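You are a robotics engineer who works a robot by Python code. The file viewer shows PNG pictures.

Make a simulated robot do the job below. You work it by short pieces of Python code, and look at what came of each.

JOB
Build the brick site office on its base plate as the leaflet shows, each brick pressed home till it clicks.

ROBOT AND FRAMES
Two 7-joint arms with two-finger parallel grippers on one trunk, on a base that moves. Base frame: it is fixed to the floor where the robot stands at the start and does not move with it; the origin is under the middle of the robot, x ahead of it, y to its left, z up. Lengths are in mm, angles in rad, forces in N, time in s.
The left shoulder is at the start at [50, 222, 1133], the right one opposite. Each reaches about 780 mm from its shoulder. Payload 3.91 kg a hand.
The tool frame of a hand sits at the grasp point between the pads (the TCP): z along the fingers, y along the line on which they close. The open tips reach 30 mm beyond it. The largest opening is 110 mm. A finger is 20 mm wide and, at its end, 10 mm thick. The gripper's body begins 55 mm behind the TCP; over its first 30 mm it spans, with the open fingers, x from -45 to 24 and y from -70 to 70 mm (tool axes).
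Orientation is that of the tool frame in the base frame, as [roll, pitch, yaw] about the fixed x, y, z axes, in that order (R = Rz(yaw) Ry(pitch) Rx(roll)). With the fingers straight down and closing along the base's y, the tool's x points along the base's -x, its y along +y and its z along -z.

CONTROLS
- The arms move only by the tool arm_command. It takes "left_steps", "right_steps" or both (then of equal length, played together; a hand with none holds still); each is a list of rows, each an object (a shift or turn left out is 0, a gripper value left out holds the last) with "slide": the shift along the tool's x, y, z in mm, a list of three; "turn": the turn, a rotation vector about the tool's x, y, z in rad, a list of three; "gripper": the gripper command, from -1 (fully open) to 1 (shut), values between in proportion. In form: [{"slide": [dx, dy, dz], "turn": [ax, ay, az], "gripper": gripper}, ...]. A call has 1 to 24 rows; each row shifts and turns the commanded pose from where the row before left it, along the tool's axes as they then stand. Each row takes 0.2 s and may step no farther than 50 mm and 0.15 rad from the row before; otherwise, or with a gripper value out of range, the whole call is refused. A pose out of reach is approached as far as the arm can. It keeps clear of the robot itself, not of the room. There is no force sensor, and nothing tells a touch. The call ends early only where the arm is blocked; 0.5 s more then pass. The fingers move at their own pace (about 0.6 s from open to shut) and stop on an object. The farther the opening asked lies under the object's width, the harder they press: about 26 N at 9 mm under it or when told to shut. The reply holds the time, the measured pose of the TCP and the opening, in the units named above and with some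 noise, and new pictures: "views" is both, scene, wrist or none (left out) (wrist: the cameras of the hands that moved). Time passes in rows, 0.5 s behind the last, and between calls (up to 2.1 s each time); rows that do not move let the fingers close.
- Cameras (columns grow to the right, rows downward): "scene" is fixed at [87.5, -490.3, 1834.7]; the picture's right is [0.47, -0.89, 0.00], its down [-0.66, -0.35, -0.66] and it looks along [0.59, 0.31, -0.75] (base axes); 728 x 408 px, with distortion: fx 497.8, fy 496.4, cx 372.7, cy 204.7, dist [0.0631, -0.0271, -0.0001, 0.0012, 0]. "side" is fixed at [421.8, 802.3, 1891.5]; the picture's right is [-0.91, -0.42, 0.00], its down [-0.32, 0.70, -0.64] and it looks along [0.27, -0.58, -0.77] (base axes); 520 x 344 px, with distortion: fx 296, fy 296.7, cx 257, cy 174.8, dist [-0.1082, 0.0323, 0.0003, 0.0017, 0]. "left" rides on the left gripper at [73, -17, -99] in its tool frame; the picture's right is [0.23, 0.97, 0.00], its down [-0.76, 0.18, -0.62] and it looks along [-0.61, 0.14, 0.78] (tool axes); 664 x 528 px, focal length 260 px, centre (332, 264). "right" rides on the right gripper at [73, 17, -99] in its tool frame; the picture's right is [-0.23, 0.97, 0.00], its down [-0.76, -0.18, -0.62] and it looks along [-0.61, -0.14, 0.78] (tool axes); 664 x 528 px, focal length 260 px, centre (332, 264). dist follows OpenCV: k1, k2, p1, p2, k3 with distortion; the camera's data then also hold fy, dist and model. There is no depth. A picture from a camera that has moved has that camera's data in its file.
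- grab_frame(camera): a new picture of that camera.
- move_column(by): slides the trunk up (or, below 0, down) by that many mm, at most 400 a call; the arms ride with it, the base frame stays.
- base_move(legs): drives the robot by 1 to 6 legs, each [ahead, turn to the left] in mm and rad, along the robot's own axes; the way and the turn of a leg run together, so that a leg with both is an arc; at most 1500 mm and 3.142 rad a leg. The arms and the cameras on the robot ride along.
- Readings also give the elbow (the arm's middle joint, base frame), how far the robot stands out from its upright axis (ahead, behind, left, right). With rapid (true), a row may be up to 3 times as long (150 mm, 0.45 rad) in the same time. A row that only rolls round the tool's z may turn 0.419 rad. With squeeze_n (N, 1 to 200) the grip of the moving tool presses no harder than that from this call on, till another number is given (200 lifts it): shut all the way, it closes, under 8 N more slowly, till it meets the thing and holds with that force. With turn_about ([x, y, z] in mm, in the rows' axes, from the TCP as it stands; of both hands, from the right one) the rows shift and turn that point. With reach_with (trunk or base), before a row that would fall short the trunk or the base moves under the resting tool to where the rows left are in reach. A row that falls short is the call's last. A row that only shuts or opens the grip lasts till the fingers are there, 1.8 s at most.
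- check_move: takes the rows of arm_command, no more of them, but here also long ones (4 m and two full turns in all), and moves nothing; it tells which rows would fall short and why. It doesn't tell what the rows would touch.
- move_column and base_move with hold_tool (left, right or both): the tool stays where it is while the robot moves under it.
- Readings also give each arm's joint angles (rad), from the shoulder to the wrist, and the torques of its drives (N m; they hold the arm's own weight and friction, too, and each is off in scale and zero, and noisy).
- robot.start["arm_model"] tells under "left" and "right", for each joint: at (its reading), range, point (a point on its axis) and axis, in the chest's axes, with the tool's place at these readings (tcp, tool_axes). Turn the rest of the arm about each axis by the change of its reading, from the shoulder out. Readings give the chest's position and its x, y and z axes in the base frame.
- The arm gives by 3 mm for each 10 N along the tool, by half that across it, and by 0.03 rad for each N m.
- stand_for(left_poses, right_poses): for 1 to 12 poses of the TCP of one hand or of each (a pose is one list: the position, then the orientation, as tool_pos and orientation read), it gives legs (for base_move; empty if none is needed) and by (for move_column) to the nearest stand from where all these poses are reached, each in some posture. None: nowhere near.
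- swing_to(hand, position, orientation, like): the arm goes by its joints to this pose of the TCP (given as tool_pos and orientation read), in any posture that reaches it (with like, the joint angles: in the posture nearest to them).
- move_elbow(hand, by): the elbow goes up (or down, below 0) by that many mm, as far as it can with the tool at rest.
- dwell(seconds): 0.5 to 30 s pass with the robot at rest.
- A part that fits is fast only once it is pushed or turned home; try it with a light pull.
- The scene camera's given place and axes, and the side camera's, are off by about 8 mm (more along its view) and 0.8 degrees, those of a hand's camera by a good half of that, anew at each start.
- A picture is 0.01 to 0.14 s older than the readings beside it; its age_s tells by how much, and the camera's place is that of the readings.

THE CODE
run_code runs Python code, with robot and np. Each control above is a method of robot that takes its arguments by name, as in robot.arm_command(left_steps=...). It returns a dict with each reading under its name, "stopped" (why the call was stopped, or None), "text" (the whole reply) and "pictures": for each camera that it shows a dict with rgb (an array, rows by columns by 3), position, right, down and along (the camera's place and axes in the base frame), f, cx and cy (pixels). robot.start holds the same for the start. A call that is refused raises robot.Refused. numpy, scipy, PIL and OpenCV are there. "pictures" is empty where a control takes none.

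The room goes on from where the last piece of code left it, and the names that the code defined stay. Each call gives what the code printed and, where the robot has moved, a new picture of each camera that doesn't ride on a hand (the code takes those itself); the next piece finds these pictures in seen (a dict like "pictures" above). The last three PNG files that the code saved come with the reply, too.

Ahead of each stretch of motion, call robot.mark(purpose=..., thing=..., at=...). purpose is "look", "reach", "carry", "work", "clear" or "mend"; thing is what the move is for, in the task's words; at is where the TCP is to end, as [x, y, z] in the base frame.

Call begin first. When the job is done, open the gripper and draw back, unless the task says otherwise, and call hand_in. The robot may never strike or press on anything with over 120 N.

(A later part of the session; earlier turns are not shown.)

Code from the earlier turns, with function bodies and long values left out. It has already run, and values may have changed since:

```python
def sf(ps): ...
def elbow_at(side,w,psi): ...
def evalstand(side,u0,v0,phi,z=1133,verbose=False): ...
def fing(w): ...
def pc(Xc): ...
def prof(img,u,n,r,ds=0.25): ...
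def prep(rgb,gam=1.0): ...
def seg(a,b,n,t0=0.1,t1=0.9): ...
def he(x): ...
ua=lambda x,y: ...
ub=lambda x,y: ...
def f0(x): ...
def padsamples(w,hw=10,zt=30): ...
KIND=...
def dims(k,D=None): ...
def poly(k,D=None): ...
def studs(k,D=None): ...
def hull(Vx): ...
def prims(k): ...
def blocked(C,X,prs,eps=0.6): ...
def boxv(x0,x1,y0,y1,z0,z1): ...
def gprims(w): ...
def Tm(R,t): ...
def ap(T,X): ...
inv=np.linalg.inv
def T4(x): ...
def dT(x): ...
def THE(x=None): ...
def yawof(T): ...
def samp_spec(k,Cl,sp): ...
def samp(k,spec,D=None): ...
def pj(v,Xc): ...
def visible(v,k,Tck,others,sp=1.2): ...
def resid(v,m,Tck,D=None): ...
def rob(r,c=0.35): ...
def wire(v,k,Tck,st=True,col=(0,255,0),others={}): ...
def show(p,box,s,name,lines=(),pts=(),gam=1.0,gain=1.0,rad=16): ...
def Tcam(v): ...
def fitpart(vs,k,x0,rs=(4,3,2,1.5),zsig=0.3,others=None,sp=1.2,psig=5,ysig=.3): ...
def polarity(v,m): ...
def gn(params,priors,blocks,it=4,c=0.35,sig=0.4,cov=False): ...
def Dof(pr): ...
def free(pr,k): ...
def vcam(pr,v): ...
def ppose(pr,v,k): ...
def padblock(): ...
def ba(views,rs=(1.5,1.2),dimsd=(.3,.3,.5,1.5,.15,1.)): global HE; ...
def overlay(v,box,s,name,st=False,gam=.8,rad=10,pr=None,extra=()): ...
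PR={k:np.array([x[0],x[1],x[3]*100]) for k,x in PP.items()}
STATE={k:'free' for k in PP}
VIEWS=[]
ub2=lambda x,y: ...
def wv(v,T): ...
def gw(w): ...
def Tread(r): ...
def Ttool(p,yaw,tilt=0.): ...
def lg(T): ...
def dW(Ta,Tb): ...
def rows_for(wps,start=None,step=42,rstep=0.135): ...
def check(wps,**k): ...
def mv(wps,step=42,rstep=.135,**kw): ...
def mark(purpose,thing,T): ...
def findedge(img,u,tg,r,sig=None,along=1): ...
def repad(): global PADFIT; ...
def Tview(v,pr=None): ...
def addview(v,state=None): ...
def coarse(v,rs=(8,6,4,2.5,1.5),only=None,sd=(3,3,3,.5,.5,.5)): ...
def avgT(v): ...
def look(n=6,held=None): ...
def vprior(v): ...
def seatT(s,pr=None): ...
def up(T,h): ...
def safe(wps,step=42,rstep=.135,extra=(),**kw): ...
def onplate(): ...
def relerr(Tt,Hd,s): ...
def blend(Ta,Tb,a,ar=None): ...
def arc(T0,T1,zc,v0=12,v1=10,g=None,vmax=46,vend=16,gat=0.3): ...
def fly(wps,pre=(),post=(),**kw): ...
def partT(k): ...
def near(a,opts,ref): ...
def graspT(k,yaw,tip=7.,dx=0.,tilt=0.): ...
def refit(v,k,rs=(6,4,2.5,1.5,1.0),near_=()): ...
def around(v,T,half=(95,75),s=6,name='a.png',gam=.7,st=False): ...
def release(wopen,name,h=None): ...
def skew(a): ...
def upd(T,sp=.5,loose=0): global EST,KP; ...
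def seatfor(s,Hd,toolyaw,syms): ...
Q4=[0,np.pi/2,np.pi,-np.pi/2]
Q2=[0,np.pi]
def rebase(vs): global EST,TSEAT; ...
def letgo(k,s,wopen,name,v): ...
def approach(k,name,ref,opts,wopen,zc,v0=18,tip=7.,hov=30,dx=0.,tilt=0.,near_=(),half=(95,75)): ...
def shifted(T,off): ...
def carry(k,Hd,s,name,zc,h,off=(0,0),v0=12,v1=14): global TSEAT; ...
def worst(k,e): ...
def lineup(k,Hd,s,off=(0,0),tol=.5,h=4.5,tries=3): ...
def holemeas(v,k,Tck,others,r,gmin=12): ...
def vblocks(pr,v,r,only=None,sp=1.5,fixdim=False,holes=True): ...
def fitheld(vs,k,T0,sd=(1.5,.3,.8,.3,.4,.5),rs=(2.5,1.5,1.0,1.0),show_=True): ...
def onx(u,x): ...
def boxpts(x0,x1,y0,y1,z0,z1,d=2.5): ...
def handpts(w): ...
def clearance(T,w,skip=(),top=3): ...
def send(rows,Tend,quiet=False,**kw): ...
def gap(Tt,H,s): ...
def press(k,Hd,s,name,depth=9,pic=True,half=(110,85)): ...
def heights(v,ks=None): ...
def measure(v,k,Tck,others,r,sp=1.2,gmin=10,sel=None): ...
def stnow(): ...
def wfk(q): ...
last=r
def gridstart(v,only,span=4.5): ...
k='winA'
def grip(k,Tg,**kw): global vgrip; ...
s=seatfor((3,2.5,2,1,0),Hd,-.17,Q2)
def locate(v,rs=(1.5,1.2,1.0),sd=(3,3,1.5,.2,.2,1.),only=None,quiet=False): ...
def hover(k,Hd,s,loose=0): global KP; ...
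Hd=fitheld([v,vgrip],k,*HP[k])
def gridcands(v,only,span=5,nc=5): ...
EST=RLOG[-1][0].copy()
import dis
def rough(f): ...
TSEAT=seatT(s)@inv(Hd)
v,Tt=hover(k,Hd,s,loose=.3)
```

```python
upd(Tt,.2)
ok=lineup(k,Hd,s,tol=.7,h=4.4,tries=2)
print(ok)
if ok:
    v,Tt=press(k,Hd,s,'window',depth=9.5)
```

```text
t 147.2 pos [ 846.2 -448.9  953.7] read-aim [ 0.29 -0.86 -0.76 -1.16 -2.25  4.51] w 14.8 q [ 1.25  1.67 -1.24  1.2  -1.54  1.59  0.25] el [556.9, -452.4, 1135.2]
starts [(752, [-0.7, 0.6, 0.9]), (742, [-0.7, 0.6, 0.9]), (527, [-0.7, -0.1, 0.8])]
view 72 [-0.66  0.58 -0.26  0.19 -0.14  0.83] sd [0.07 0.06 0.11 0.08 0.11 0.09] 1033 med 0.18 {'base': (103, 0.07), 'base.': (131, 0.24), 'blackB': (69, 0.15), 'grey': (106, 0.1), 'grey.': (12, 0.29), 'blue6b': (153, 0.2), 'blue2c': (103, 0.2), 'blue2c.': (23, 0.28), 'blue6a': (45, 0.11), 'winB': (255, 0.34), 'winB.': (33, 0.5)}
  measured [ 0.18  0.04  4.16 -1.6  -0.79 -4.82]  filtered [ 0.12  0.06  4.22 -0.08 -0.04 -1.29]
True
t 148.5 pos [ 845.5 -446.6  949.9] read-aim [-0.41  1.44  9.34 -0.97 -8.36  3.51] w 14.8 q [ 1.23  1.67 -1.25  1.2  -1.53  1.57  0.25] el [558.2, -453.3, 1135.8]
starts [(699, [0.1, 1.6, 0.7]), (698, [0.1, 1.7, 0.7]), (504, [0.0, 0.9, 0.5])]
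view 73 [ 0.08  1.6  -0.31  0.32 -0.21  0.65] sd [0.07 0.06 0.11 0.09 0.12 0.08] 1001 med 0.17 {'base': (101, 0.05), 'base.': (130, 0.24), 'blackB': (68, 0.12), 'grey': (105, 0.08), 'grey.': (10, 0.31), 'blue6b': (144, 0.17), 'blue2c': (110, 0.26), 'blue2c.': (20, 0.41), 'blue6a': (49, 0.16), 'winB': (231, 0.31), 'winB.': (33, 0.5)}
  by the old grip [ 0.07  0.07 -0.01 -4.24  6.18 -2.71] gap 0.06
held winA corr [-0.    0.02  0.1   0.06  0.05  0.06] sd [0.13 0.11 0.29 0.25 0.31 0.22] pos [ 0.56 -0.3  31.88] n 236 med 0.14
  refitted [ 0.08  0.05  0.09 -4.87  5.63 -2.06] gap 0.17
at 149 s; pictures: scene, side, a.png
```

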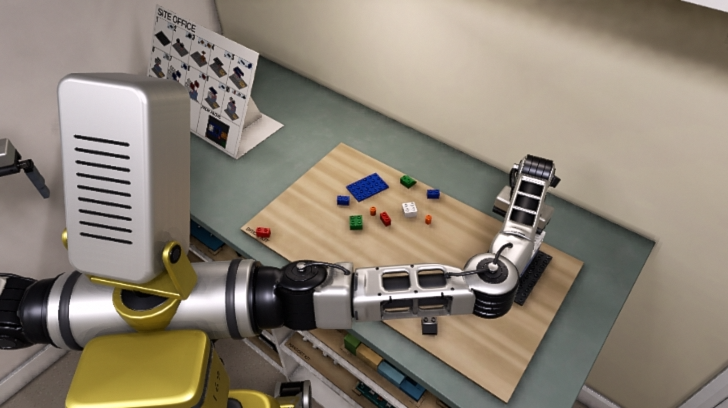

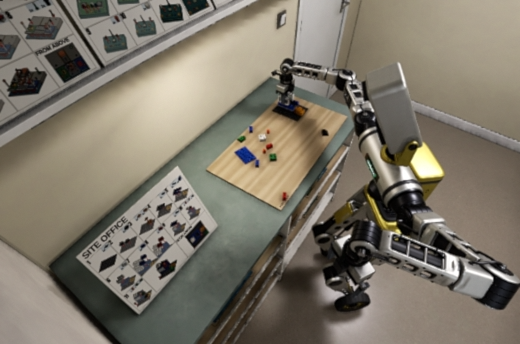

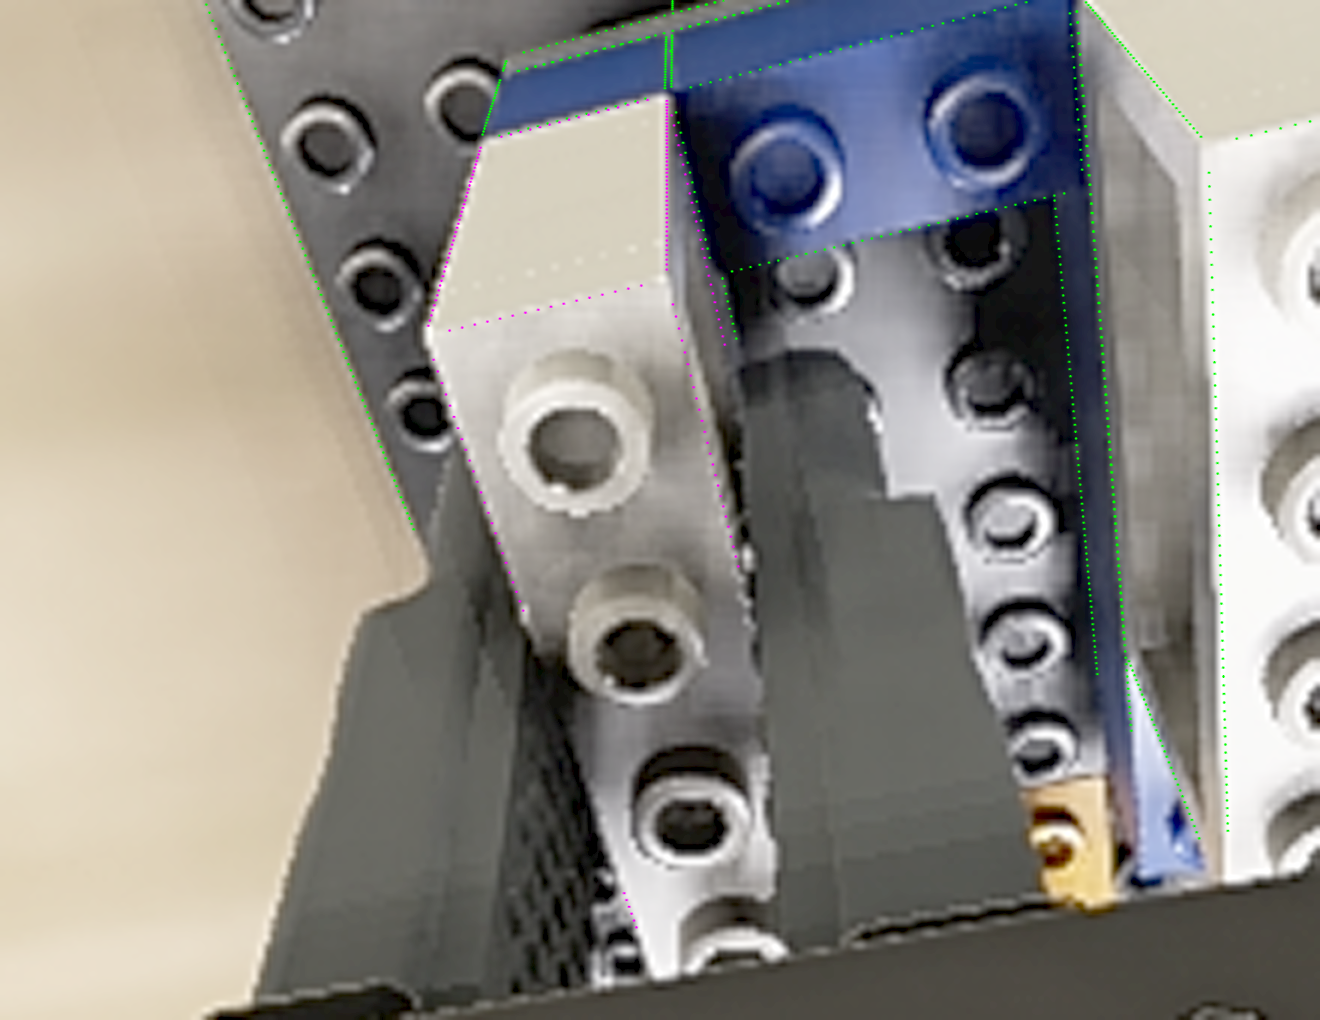

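```python
print(Q2,Q4,KIND)
for kk in ['blue2a','blue2b','redA','redB','blueplate','white','orA','orB','green','gslope','kslope']:
    print(kk,np.round(PR[kk],1), kk in STATE, STATE.get(kk))
for kk in ['blue2a','blue2b','redA','redB']:
    y=near(PR[kk][2]/100,Q2,-.17); T=graspT(kk,y); print(kk,round(y,2),np.round(T[:3,3],1)); print(clearance(T,32,skip=(kk,)))
rough(approach); rough(graspT); rough(clearance)
```

```text
[0, 3.141592653589793] [0, 1.5707963267948966, 3.141592653589793, -1.5707963267948966] {'base': ('box', 10, 8, 'BASE'), 'blackA': ('box', 2, 2, 'H'), 'blackB': ('box', 2, 2, 'H'), 'yellow': ('box', 3, 2, 'H'), 'yplate': ('box', 2, 2, 'PL'), 'grey': ('box', 6, 4, 'PL'), 'blue6a': ('box', 6, 1, 'H'), 'blue6b': ('box', 6, 1, 'H'), 'blue2a': ('box', 2, 1, 'H'), 'blue2b': ('box', 2, 1, 'H'), 'blue2c': ('box', 2, 1, 'H'), 'winA': ('box', 4, 1, 'W'), 'winB': ('box', 4, 1, 'W'), 'redA': ('box', 2, 1, 'H'), 'redB': ('box', 2, 1, 'H'), 'blueplate': ('box', 6, 4, 'PL'), 'white': ('box', 2, 2, 'H'), 'kslope': ('slope', 2, 2, 'H'), 'gslope': ('slope', 2, 2, 'H'), 'green': ('box', 2, 2, 'H'), 'orA': ('round', 1, 1, 'H'), 'orB': ('round', 1, 1, 'H')}
blue2a [ 935.  -219.  -108.4] True free
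blue2b [ 807.6  -21.8 -115.5] True free
redA [ 801.5 -147.  -219.4] True free
redB [ 627.9   98.1 -118. ] True free
blueplate [884.5 -51.7 -50.2] True free
white [ 857.5 -186.8  -93.9] True free
orA [ 810.5 -107.5 -161.7] True free
orB [ 849.4 -242.2 -213.1] True free
green [ 757.4  -87.6 -102.6] True free
gslope [ 950.1 -140.3  -27.8] True free
kslope [ 582.8 -360.3 -266.5] True free
blue2a -1.08 [ 935.  -219.   903.9]
[('fingers', [(35.7, 'gslope'), (41.7, 'white'), (44.6, 'orB')]), ('body', [(68.8, 'gslope'), (68.8, 'white'), (69.1, 'orB')]), ('camera', [(120.4, 'orB'), (136.6, 'white'), (137.0, 'gslope')])]
None
blue2b -1.15 [807.6 -21.8 903.9]
[('fingers', [(10.4, 'blueplate'), (29.9, 'green'), (59.5, 'orA')]), ('body', [(68.8, 'green'), (81.6, 'blueplate'), (82.4, 'orA')]), ('camera', [(95.8, 'orA'), (95.9, 'redA'), (96.7, 'green')])]
None
redA 0.95 [ 801.5 -147.   903.9]
[('fingers', [(16.6, 'orA'), (17.3, 'white'), (24.8, 'green')]), ('body', [(68.8, 'green'), (68.8, 'orA'), (68.8, 'white')]), ('camera', [(95.9, 'orA'), (101.1, 'white'), (105.0, 'blue2b')])]
None
redB -1.18 [627.9  98.1 903.9]
[('fingers', [(173.4, 'blue2b'), (195.4, 'green'), (222.0, 'blueplate')]), ('body', [(161.4, 'blue2b'), (191.8, 'green'), (204.3, 'blueplate')]), ('camera', [(147.6, 'green'), (156.1, 'blue2b'), (195.7, 'orA')])]
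None
approach lglobal:near + NULL lglobal:PR lfast:k binary_su: lconst:2 binary_su: lconst:100 binary_op:/ lfast_lfa:opts, ref call:3 sfast:yaw lglobal:graspT + NULL lfast_lfa:k, yaw lfast_lfa:tip, dx lfast:tilt call:5 sfast:Tg lglobal:print + NULL lconst:'yaw' lfast:yaw call:2 pop_top: lglobal:mark + NULL lconst:'reach' lfast_lfa:name, Tg call:3 pop_top: lglobal:fly + NULL lglobal:arc + NULL lglobal:EST lglobal:up + NULL lfast_lfa:Tg, hov call:2 lfast_lfa:zc, v0 lconst:4 lglobal:gw + NULL lfast:wopen call:1 lconst:('v0', 'v1', 'g') call_kw:6 call:1 pop_top: lglobal:look + NULL call:0 sfast:v lglobal:refit + NULL lfast_lfa:v, k lfast:near_ lconst:('near_',) call_kw:3 sfast:Tt lglobal:upd + NULL lfast:Tt lconst:0.9 call:2 pop_top: lglobal:near + NULL lglobal:PR lfast:k binary_su: lconst:2 binary_su: lconst:100 binary_op:/ lfast_lfa:opts, yaw call:3 sfast:yaw lglobal:around + NULL lfast:v lglobal:partT + NULL lfast:k call:1 lfast:half lconst:5 lconst:'c.png' lconst:('half', 's', 'name') call_kw:5 pop_top: lglobal:graspT + NULL lfast_lfa:k, yaw lfast_lfa:tip, dx lfast:tilt call:5 return_va:

graspT lglobal:PR lfast:k binary_su: sfast:x lglobal:Ttool + NULL lglobal:np lattr:zeros + NULL|self lconst:3 call:1 lfast_lfa:yaw, tilt call:3 sfast:T lglobal:np lattr:array + NULL|self lfast:x lconst:0 binary_su: lfast:dx lglobal:np lattr:cos + NULL|self lfast:yaw call:1 binary_op:* binary_op:+ lfast:x lconst:1 binary_su: lfast:dx lglobal:np lattr:sin + NULL|self lfast:yaw call:1 binary_op:* binary_op:+ lglobal:PR lconst:'zb' binary_su: lconst:0 binary_su: lfast:tip binary_op:+ blist:3 call:1 sfast:c lfast:c lconst:30 lfast:T lconst:None lconst:3 bslice:2 lconst:2 btuple:2 binary_su: binary_op:* binary_op:- lfast:T lconst:None lconst:3 bslice:2 lconst:3 btuple:2 ssubscr: lfast:T return_va:

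clearance blist:0 sfast:out lglobal:handpts + NULL lfast:w call:1 lattr:items + NULL|self call:0 get_iter: extended_:1 for_iter:to L5 unpack_se:2 sfast_sfa:part, X lglobal:ap + NULL lfast_lfa:T, X call:2 sfast:Xw blist:0 sfast:res lglobal:STATE get_iter: for_iter:to L4 sfast:n lfast_lfa:n, skip contains_:0 pop_jump_:to L3 jump_back:to L2 lglobal:ppose + NULL lglobal:PR lconst:'state' lglobal:STATE bmap:1 lfast:n call:3 sfast:Tn lglobal:dims + NULL lfast:n call:1 unpack_se:4 sfast_sfa:_, a sfast_sfa:b, h lglobal:ap + NULL lglobal:inv + NULL lfast:Tn call:1 lfast:Xw call:2 sfast:Xl lglobal:np lattr:abs + NULL|self lfast:Xl lconst:0 lconst:0 lfast:h lconst:4 binary_op:+ lconst:2 binary_op:/ blist:3 binary_op:- call:1 lfast_lfa:a, b lfast:h lconst:4 binary_op:+ lconst:2 binary_op:/ blist:3 binary_op:- sfast:q lfast:res lattr:append + NULL|self lglobal:round + NULL lglobal:float + NULL lglobal:np lattr:linalg lattr:norm + NULL|self lglobal:np lattr:maximum + NULL|self lfast:q lconst:0 call:2 lconst:1 lconst:('axis',) call_kw:2 lglobal:np lattr:minimum + NULL|self lfast:q lattr:max + NULL|self lconst:1 call:1 lconst:0 call:2 binary_op:+ lattr:min + NULL|self call:0 call:1 lconst:1 call:2 lfast:n btuple:2 call:1 pop_top: jump_back:to L2 end_for: pop_top: lfast:out lattr:append + NULL|self lfast:part lglobal:sorted + NULL lfast:res call:1 lconst:None lfast:top binary_sl: btuple:2 call:1 pop_top: extended_:1 jump_back:to L1 end_for: pop_top: lglobal:print + NULL lfast:out call:1 pop_top: return_co:None
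at 149 s; pictures: none, as the robot has not moved
```

```python
letgo(k,s,26,'window',v)
k='blue2a'
Tg=approach(k,'blue 1x2 brick',-.17,Q2,32,1012,v0=56)
print(np.round(dW(EST,Tg),1))
```

```text
plate [ 811.57 -465.46  298.29] shift [ 0.46  1.02 -0.29  7.4 ]
yaw -1.084309128455225
t 152.2 pos [ 935.8 -218.4  935.7] read-aim [ 0.78  0.55  1.81 -2.79 -3.28  2.31] w 32.3 q [ 1.29  1.09 -1.1   1.06 -1.8   1.7   1.56] el [669.5, -330.3, 1091.8]
refit blue2a [ 934.93 -218.23 -108.9 ] moved [-0.1   0.72 -0.47] view [ 0.03  0.01  0.14 -0.   -0.01 -0.  ] {'blue2a': (116, 0.15), 'blue2a.': (23, 0.11)}
[ 0.4 -0.8 30.9  0.1 -0.3  5.4]
at 152 s; pictures: scene, side, c.png
```

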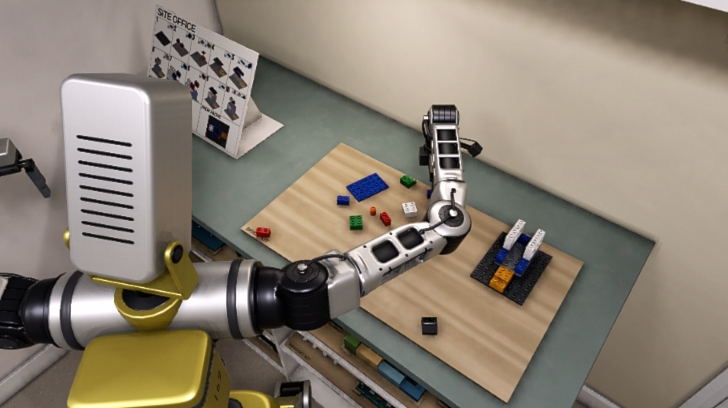

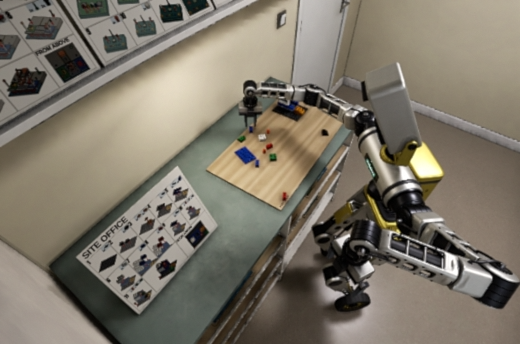

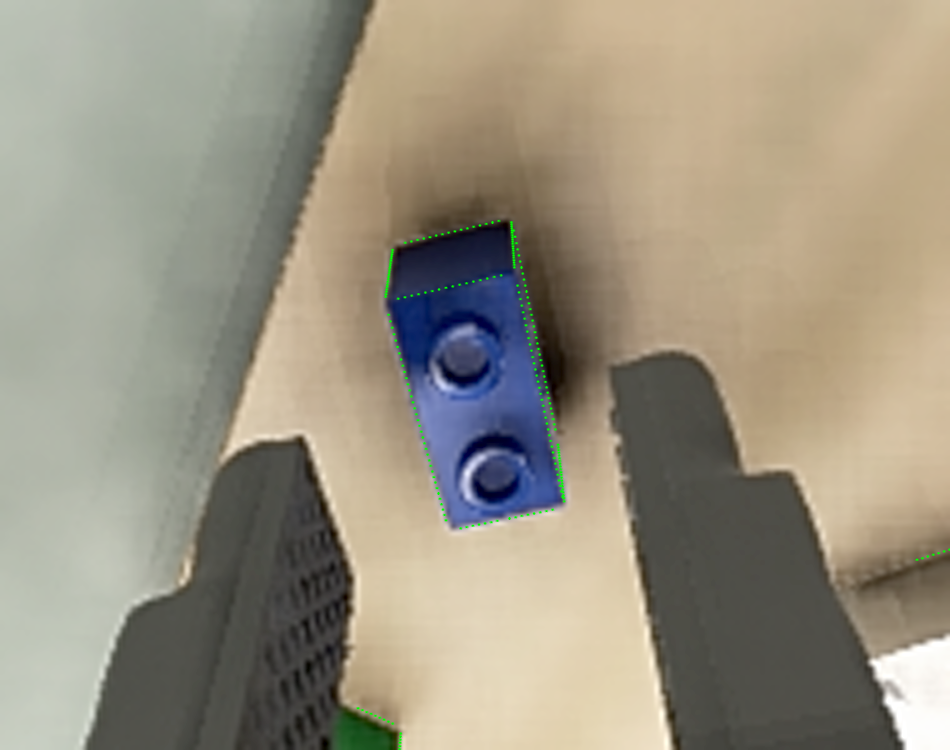

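```python
Hd=grip(k,Tg)
s=seatfor((6,2.5,2,1,0),Hd,-.17,Q2)
print(s); TS=seatT(s)@inv(Hd); clearance(TS,16); clearance(TS,26); print(TS[:3,3])
assert 13<last['right_width']<17
Hd=carry(k,Hd,s,'blue 1x2 brick',1024,12,off=(9,0),v0=30,v1=44)
```

```text
t 153.9 pos [ 934.6 -218.1  904.3] read-aim [-0.33  0.13  0.41 -1.46 -3.69 -1.03] w 14.9 q [ 1.21  1.08 -1.1   1.05 -1.79  1.61  1.57] el [669.9, -331.4, 1086.1]
held blue2a corr [-0.3   0.04  0.12 -0.01  0.02 -0.02] sd [0.24 0.12 0.45 0.2  0.2  0.29] pos [-0.3  -0.24 37.11] n 110 med 0.15
(6, 2.5, 2, 1, 3.141592653589793)
[('fingers', [(3.1, 'blue6a'), (6.0, 'winA'), (17.1, 'winB')]), ('body', [(49.8, 'winA'), (49.8, 'winB'), (88.0, 'blue6b')]), ('camera', [(76.9, 'winA'), (76.9, 'winB'), (115.3, 'blue2c')])]
[('fingers', [(5.9, 'blue6a'), (7.8, 'winA'), (12.6, 'winB')]), ('body', [(49.8, 'winA'), (49.8, 'winB'), (88.0, 'blue6b')]), ('camera', [(76.9, 'winA'), (76.9, 'winB'), (115.3, 'blue2c')])]
[ 799.7  -439.5   955.19]
t 156.6 pos [ 790.8 -437.5  966.8] read-aim [-0.01  0.58 -0.39 -1.31  2.58 -0.47] w 14.8 q [ 1.27  1.88 -1.3   1.52 -1.49  1.56  0.36] el [506.2, -475.1, 1158.5]
starts [(760, [-1.5, 0.7, -0.1]), (749, [-1.5, 0.7, -0.1]), (620, [-2.3, 0.7, -0.2])]
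view 76 [-1.53  0.67 -0.3   0.19 -0.27 -0.14] sd [0.06 0.05 0.08 0.06 0.08 0.06] 1203 med 0.26 {'base': (242, 0.14), 'base.': (128, 0.29), 'yellow': (9, 0.22), 'yplate': (44, 0.4), 'yplate.': (12, 0.32), 'grey': (27, 0.21), 'grey.': (112, 0.35), 'blue6b': (157, 0.23), 'blue6b.': (12, 0.07), 'blue2c': (68, 0.24), 'winB': (148, 0.39), 'winB.': (26, 0.71), 'winA': (182, 0.22), 'winA.': (36, 0.19)}
  measured [10.88  0.19 11.95 -0.71 -4.03  0.87]  filtered [10.64  0.2  11.96 -0.05 -0.23  0.53]
held blue2a corr [-0.24  0.02  0.24 -0.01  0.03 -0.02] sd [0.21 0.09 0.39 0.19 0.19 0.28] pos [-0.24 -0.22 37.  ] n 221 med 0.18
at 157 s; pictures: scene, side, c.png, b.png
```

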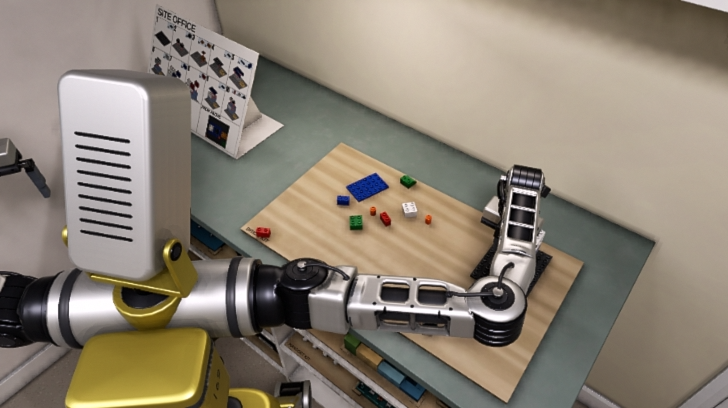

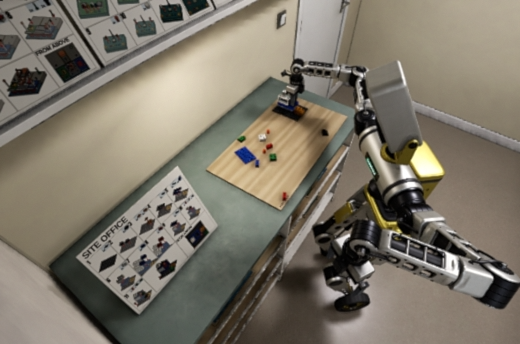

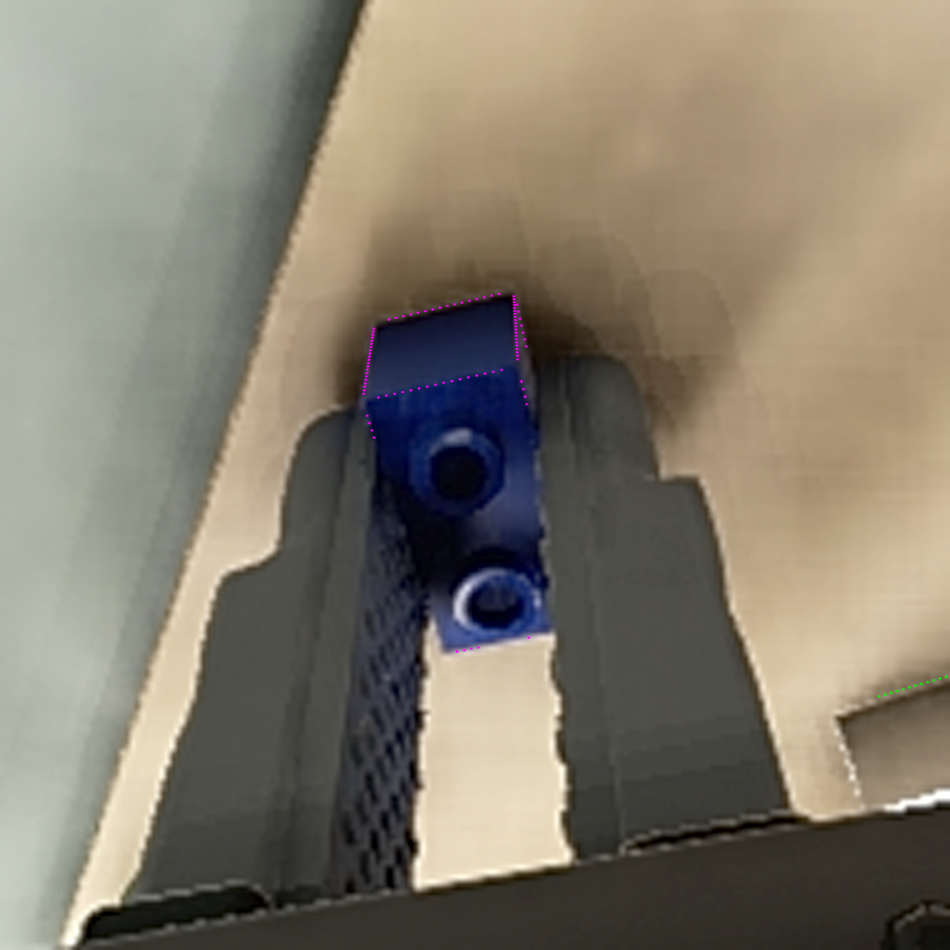

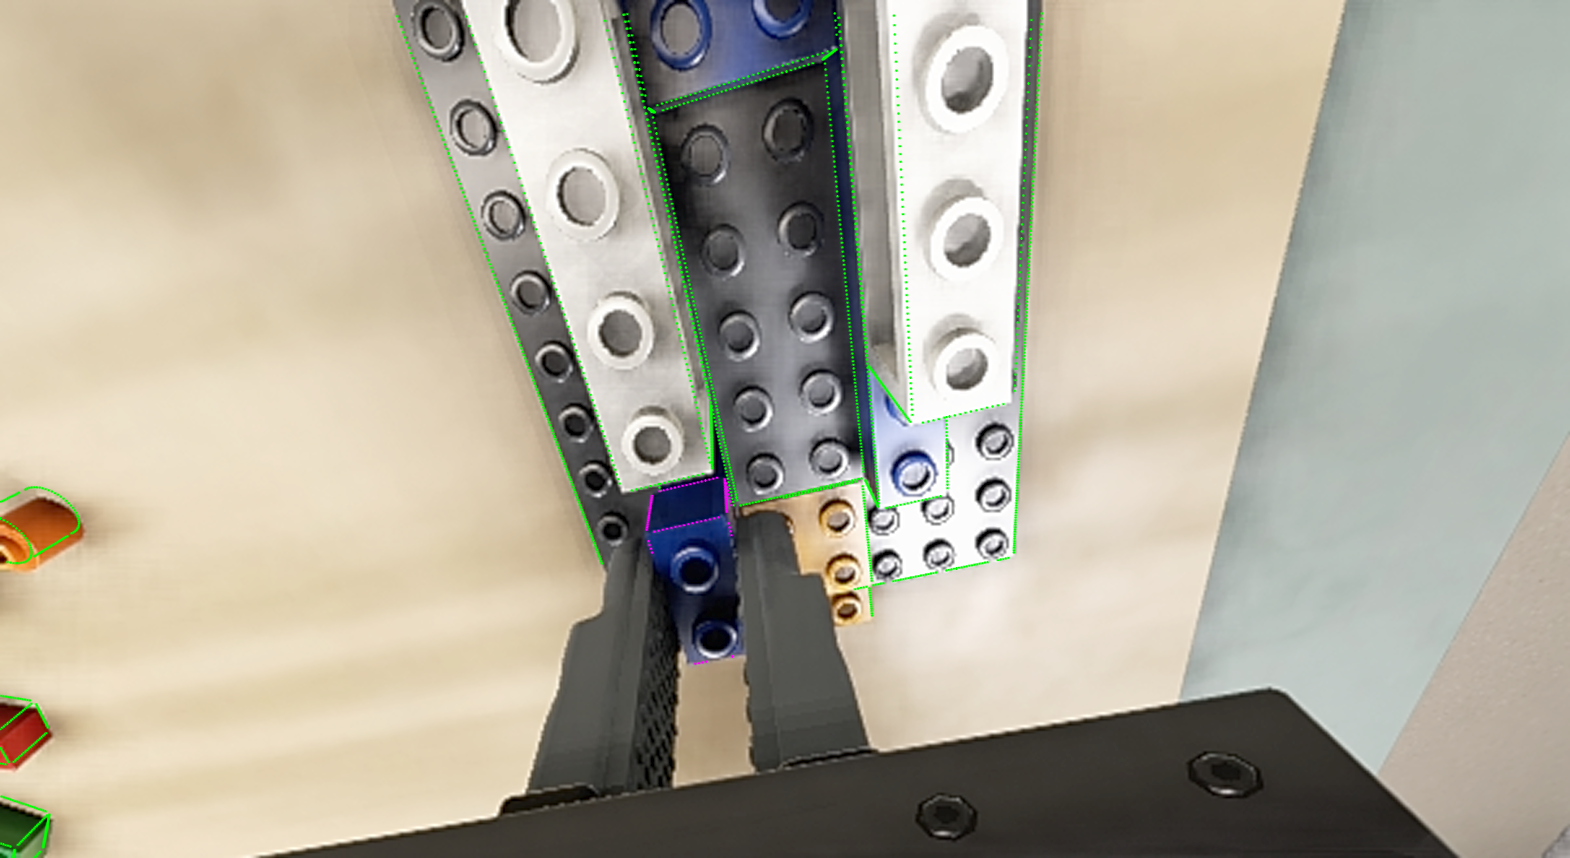

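```python
v=VIEWS[-1]
heights(v)
rough(heights)
overlay(v,(370,0,480,210),6,'a.png',gam=1.0)
```

```text
yellow dz -0.53 +- 1.39 tilt [0.6 0.1] n 13
    yplate dz 0.9 +- 0.34 tilt [0.7 0.1] n 78
    grey dz -0.2 +- 0.29 tilt [-0.4 -1.2] n 154
    blue6b dz -0.08 +- 0.3 tilt [-0.6 -1. ] n 252
    blue2c dz 0.72 +- 1.23 tilt [-2.6  1.2] n 124
    blue6a dz -0.17 +- 1.68 tilt [ 0.2 -0. ] n 2
    winB dz -0.31 +- 0.22 tilt [-13.1  -3.1] n 269
    winA dz -0.18 +- 0.27 tilt [-0.3 -1.5] n 307
heights make_cell:v make_cell:k make_cell:Ts lglobal:inv + NULL lglobal:vcam + NULL lglobal:PR lderef:v call:2 call:1 sfast:ci lderef:v lconst:'state' binary_su: get_iter: lfast_and:k swap:2 bmap:0 swap:2 get_iter: for_iter:to L2 sfast_lfa:k, k lfast:ci lglobal:ppose + NULL lglobal:PR lderef:v lfast:k call:3 binary_op:@ map_add:2 jump_back:to L1 end_for: pop_top: swap:2 sfast:k sderef:Ts lglobal:dict + NULL lderef:Ts call:1 sfast:oth lconst:'held' lderef:v contains_:0 pop_jump_:to L3 lglobal:inv + NULL lglobal:THE + NULL call:0 call:1 lderef:v lconst:'held' binary_su: lconst:1 binary_su: binary_op:@ lfast:oth lderef:v lconst:'held' binary_su: lconst:0 binary_su: ssubscr: lderef:v lconst:'state' binary_su: lattr:items + NULL|self call:0 get_iter: extended_:1 for_iter:to L16 unpack_se:2 sderef:k sfast:s lfast:s lconst:'free' compare_o:bool(==) pop_jump_:to L5 lfast:ks to_bool: pop_jump_:to L6 lderef:k lfast:ks contains_:1 pop_jump_:to L6 jump_back:to L4 lconst:'h' lglobal:np lattr:zeros + NULL|self lconst:6 call:1 bmap:1 sfast:pr blist:0 sfast:bl lconst:(3, 2, 1.2, 1.2) get_iter: for_iter:to L14 sfast:r lderef:Ts lderef:k binary_su: lglobal:dT + NULL lfast:pr lconst:'h' binary_su: call:1 binary_op:@ sfast:T lglobal:dict + NULL lfast:oth call:1 sfast_lfa:o, T lfast:o lderef:k ssubscr: lglobal:measure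 + NULL lderef:v lderef:k lfast_lfa:T, o lfast:r lconst:0.8 lconst:('sp',) call_kw:6 lconst:0.4 btuple:2 blist:1 lfast:r lconst:1.3 compare_o:bool(<) pop_jump_:to L8 lglobal:holemeas + NULL lderef:v lderef:k lfast_lfa:T, o lfast:r call:5 lconst:0.5 btuple:2 blist:1 jump_forw:to L9 blist:0 binary_op:+ sfast:ms lfast:ms get_iter: lfast_and:m lfast_and:w swap:3 blist:0 swap:2 get_iter: for_iter:to L12 unpack_se:2 sfast_sfa:m, w lfast:m to_bool: pop_jump_:to L11 jump_back:to L10 lconst:'h' blist:1 lfast:m btuple:1 lfast:Ts lfast:k lfast:v btuple:3 lconst:<code object <lambda> at 0x7f30273f8470, file "<string>", line 24> make_func: set_funct:closure set_funct:defaults lfast:m lconst:'w' binary_su: lfast:w binary_op:* btuple:3 list_appe:2 jump_back:to L10 end_for: pop_top: sfast:bl sfast:m sfast:w lfast:bl to_bool: pop_jump_:to L13 jump_back:to L7 lglobal:gn + NULL lfast:pr lconst:'h' lglobal:np lattr:zeros + NULL|self lconst:6 call:1 blist:0 lconst:(0.05, 0.05, 2, 0.6, 0.6, 0.1) list_exte:1 btuple:2 bmap:1 lfast:bl lconst:3 lfast:r lconst:4 binary_op:/ lconst:('it', 'c') call_kw:5 sfast:sd jump_back:to L7 end_for: pop_top: lfast:bl to_bool: pop_jump_:to L15 jump_back:to L4 lglobal:print + NULL lconst:'   ' lderef:k lconst:'dz' lfast:pr lconst:'h' binary_su: lconst:2 binary_su: lattr:round + NULL|self lconst:2 call:1 lconst:'+-' lfast_che:sd lconst:'h' binary_su: lconst:2 binary_su: lattr:round + NULL|self lconst:2 call:1 lconst:'tilt' lfast:pr lconst:'h' binary_su: lconst:3 lconst:5 binary_sl: lconst:10 binary_op:* lattr:round + NULL|self lconst:1 call:1 lconst:'n' lglobal:sum + NULL lconst:<code object <genexpr> at 0x7f30273f87a0, file "<string>", line 26> make_func: lfast:bl get_iter: call:0 call:1 call:10 pop_top: extended_:1 jump_back:to L4 end_for: pop_top: return_co:None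 swap:2 pop_top: swap:2 sfast:k reraise:0 swap:2 pop_top: swap:3 sfast:w sfast:m reraise:0
at 157 s; pictures: a.png
```

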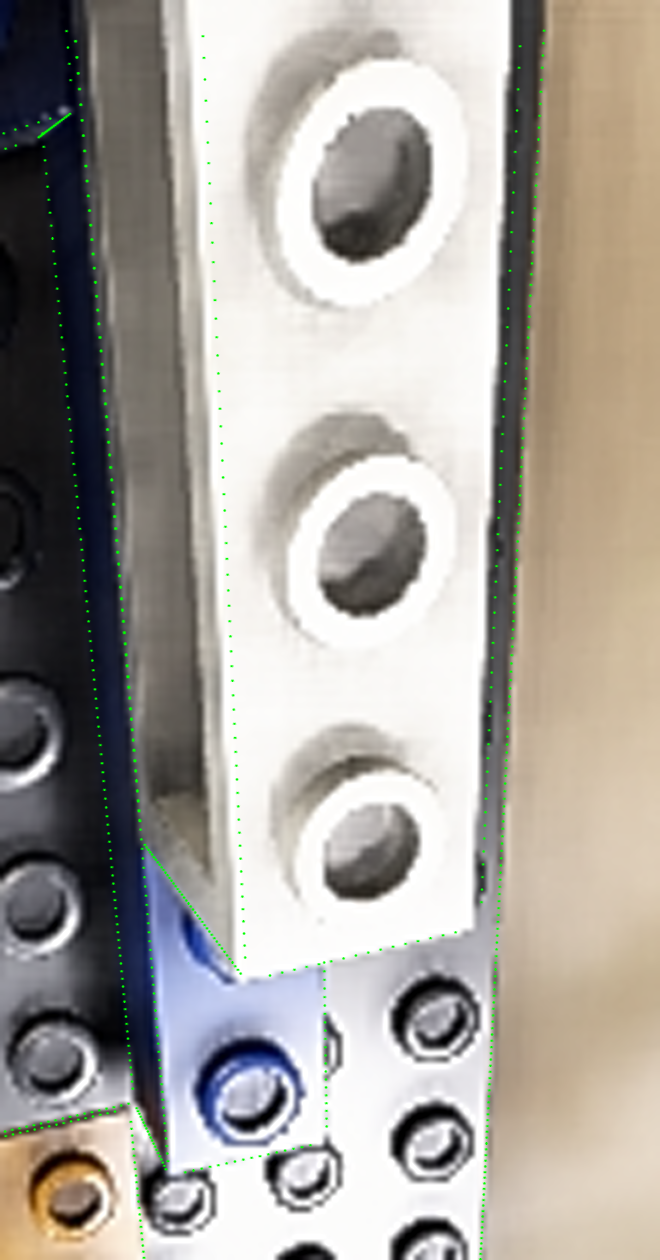

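```python
ok=lineup(k,Hd,s,off=(.5,0),tol=.75,h=4.6,tries=2)
print(ok)
if ok:
    v,Tt=press(k,Hd,s,'blue 1x2 brick',depth=7)
```

```text
t 157.5 pos [ 799.8 -439.8  958.3] read-aim [ 0.65 -0.4  -1.37 -1.31  2.72 -2.5 ] w 14.8 q [ 1.26  1.84 -1.31  1.47 -1.49  1.54  0.35] el [509.7, -474.7, 1156.8]
starts [(734, [-1.1, 0.2, -0.2]), (665, [-1.3, 0.2, -0.2]), (585, [-2.4, 0.2, -0.3])]
view 77 [-1.09  0.17 -1.11  0.06 -0.2  -0.12] sd [0.04 0.05 0.08 0.06 0.06 0.06] 1135 med 0.22 {'base': (176, 0.08), 'base.': (48, 0.28), 'yplate': (39, 0.34), 'grey': (17, 0.26), 'grey.': (103, 0.3), 'blue6b': (165, 0.19), 'blue6b.': (11, 0.16), 'blue2c': (60, 0.45), 'blue2c.': (24, 0.35), 'blue6a': (13, 0.22), 'winB': (171, 0.26), 'winB.': (25, 0.79), 'winA': (235, 0.21), 'winA.': (48, 0.24)}
  measured [ 0.18  0.29  4.76  1.18 -4.09 -0.63]  filtered [ 0.14  0.2   4.72  0.07 -0.23 -0.25]
True
t 158.9 pos [ 799.3 -439.   954.7] read-aim [-0.34  0.48  6.63 -4.72 -5.85 -4.52] w 14.8 q [ 1.25  1.84 -1.32  1.47 -1.49  1.51  0.35] el [513.7, -470.4, 1154.4]
starts [(687, [-0.7, 0.5, -0.1]), (606, [-0.7, 0.3, 0.1]), (530, [-1.8, 0.5, -0.2])]
view 78 [-0.67  0.46 -0.78  0.23 -0.26 -0.1 ] sd [0.04 0.05 0.08 0.07 0.06 0.06] 1113 med 0.26 {'base': (184, 0.1), 'base.': (47, 0.39), 'yplate': (32, 0.26), 'grey': (11, 0.28), 'grey.': (105, 0.33), 'blue6b': (157, 0.2), 'blue6b.': (12, 0.2), 'blue2c': (58, 0.6), 'blue2c.': (23, 0.2), 'blue6a': (17, 0.89), 'winB': (164, 0.51), 'winB.': (23, 0.63), 'winA': (232, 0.25), 'winA.': (48, 0.25)}
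  by the old grip [-0.08  0.01 -0.03  1.56  4.47 -3.11] gap -0.15
held blue2a corr [-0.01  0.09  0.25 -0.04 -0.02  0.03] sd [0.28 0.13 0.5  0.47 0.5  0.29] pos [-0.25 -0.32 36.75] n 42 med 0.22
  refitted [-0.07 -0.09  0.22  1.99  4.65 -2.83] gap 0.15
at 159 s; pictures: scene, side, a.png
```

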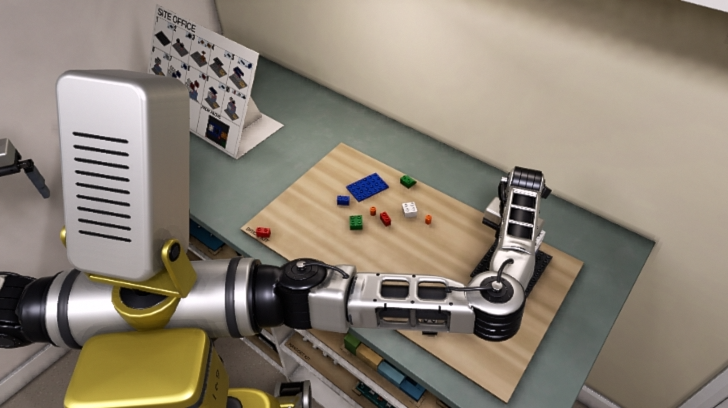

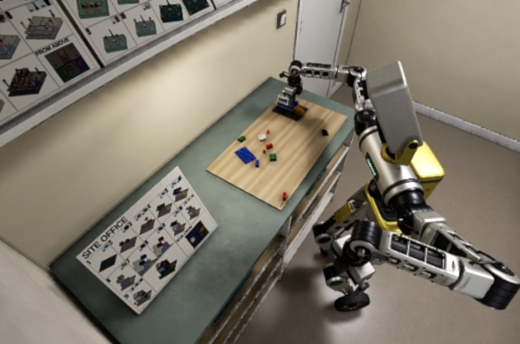

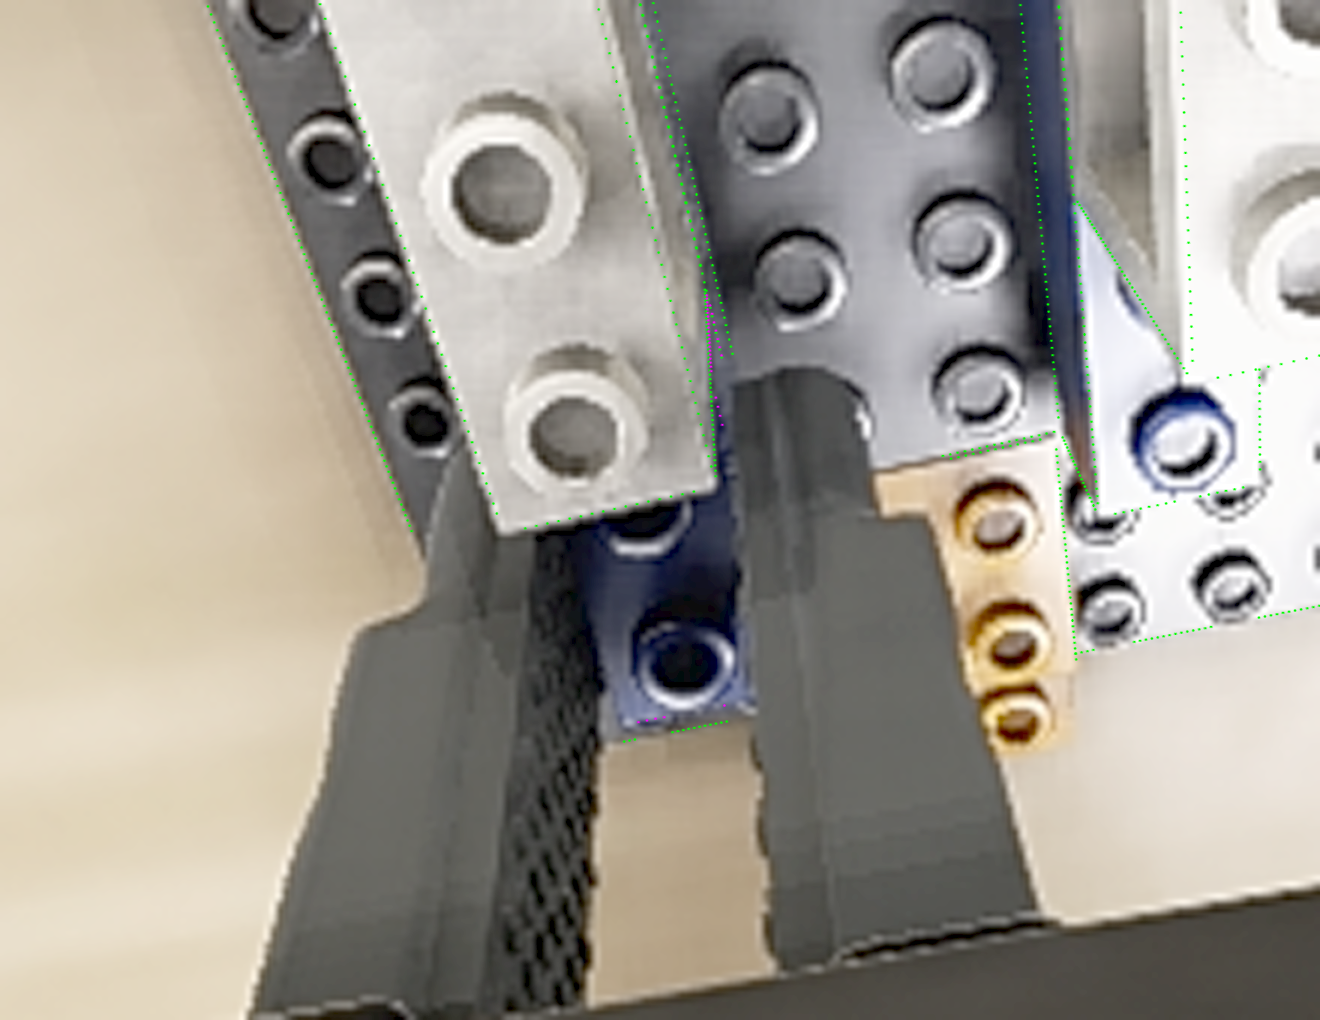

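```python
letgo(k,s,25,'blue 1x2 brick',v)
k='blue2b'
Tg=approach(k,'blue 1x2 brick',-.17,Q2,31,1015,v0=50,near_=('blueplate',))
print(np.round(dW(EST,Tg),1)); clearance(Tg,31,skip=(k,))
```

```text
plate [ 812.48 -465.31  298.21] shift [ 0.93  0.16 -0.94 -1.11]
yaw -1.1548049175701147
t 163.2 pos [808.1 -19.  933.4] read-aim [ 0.54  2.77 -0.49 -3.29  2.47  3.8 ] w 30.4 q [ 1.33  0.9  -1.26  1.61 -1.71  1.7   2.37] el [691.1, -280.3, 1088.6]
refit blue2b [ 807.2   -21.61 -117.38] moved [-0.35  0.16 -1.9 ] view [ 0.24 -0.06 -0.53  0.08  0.05  0.  ] {'blueplate': (276, 0.08), 'blueplate.': (275, 0.18), 'blue2b': (119, 0.08), 'blue2b.': (24, 0.2)}
[ 0.4  1.2 29.8 -0.3  0.  20.8]
[('fingers', [(10.2, 'blueplate'), (30.3, 'green'), (60.4, 'orA')]), ('body', [(68.8, 'green'), (81.6, 'blueplate'), (82.9, 'orA')]), ('camera', [(95.8, 'orA'), (95.8, 'redA'), (96.5, 'green')])]
at 163 s; pictures: scene, side, c.png
```

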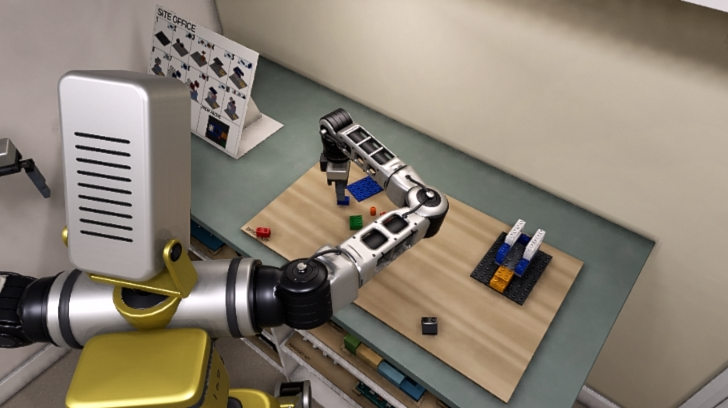

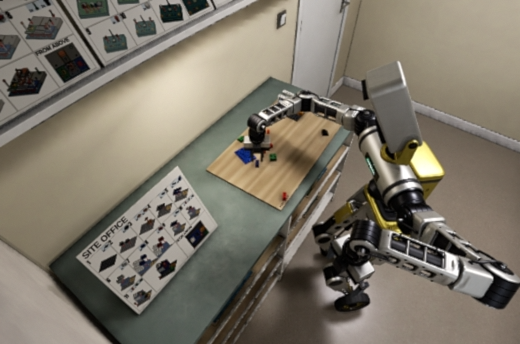

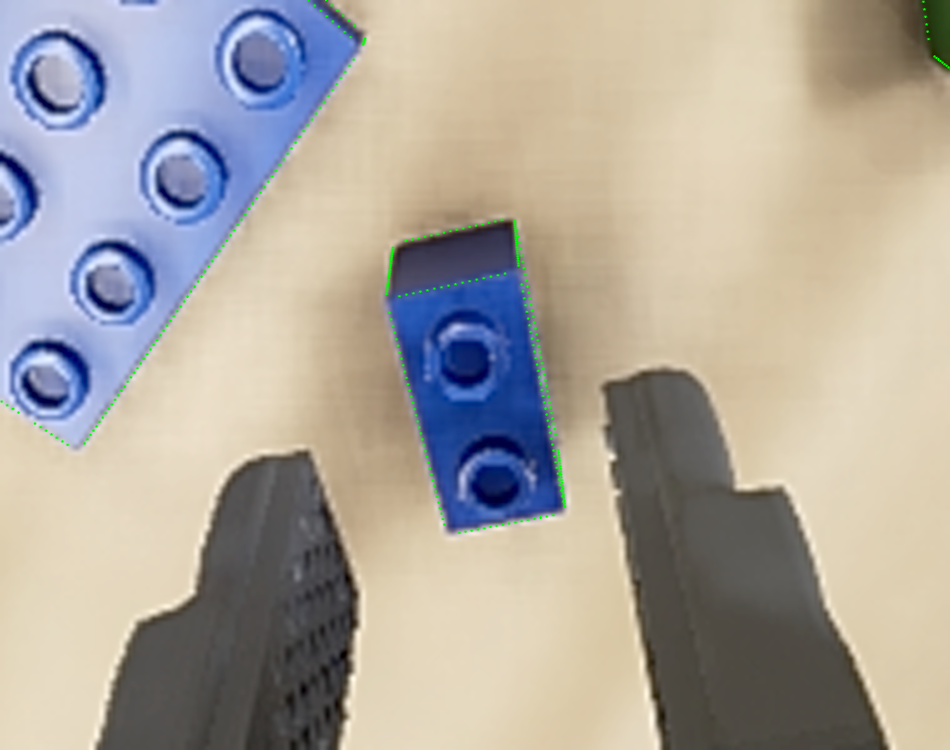

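```python
Hd=grip(k,Tg)
s=seatfor((6,5.5,2,1,0),Hd,-.17,Q2)
print(s); TS=seatT(s)@inv(Hd); clearance(TS,25)
assert 13<last['right_width']<17
Hd=carry(k,Hd,s,'blue 1x2 brick',1024,12,off=(8,0),v0=32,v1=44)
```

```text
t 164.7 pos [805.5 -22.4 902.1] read-aim [-1.7  -0.79 -1.79 -5.08  1.77 -1.21] w 15.0 q [ 1.27  0.91 -1.28  1.61 -1.75  1.63  2.39] el [687.8, -282.5, 1080.7]
held blue2b corr [-1.04  0.05  0.24  0.01  0.01  0.04] sd [0.22 0.1  0.43 0.2  0.2  0.29] pos [-1.04 -0.25 35.35] n 113 med 0.15
(6, 5.5, 2, 1, 3.141592653589793)
[('fingers', [(4.7, 'blue6b'), (6.9, 'winB'), (12.2, 'blue2a')]), ('body', [(48.0, 'winA'), (48.0, 'winB'), (67.1, 'blue2a')]), ('camera', [(75.1, 'winB'), (81.9, 'winA'), (105.1, 'blue2a')])]
t 168.2 pos [ 784.3 -488.3  965.7] read-aim [-1.54 -2.72  0.27 -3.67 -1.02  2.85] w 15.0 q [ 1.38  1.9  -1.4   1.39 -1.51  1.57  0.2 ] el [496.3, -476.9, 1154.1]
starts [(772, [-0.1, -0.3, -0.0]), (757, [-0.2, -0.3, 0.0]), (753, [0.0, -0.2, -0.1])]
view 81 [-0.12 -0.41  0.5   0.36 -0.09  0.05] sd [0.05 0.07 0.09 0.08 0.06 0.06] 1140 med 0.22 {'base': (124, 0.12), 'base.': (153, 0.24), 'yplate': (18, 0.13), 'grey': (13, 0.53), 'grey.': (41, 0.39), 'blue6b': (79, 0.16), 'blue2c': (29, 0.2), 'blue2c.': (12, 0.11), 'blue6a': (74, 0.28), 'winB': (190, 0.27), 'winB.': (43, 0.56), 'winA': (218, 0.19), 'winA.': (48, 0.18), 'blue2a': (86, 0.34), 'blue2a.': (12, 0.34)}
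  measured [ 8.64  2.16 11.78 -0.61 -0.11  2.68]  filtered [ 8.61  2.11 11.79 -0.09 -0.01  1.75]
held blue2b corr [-1.02  0.03  0.37  0.02 -0.01  0.04] sd [0.2  0.09 0.37 0.19 0.19 0.28] pos [-1.02 -0.23 35.22] n 208 med 0.17
at 168 s; pictures: scene, side, c.png, b.png
```

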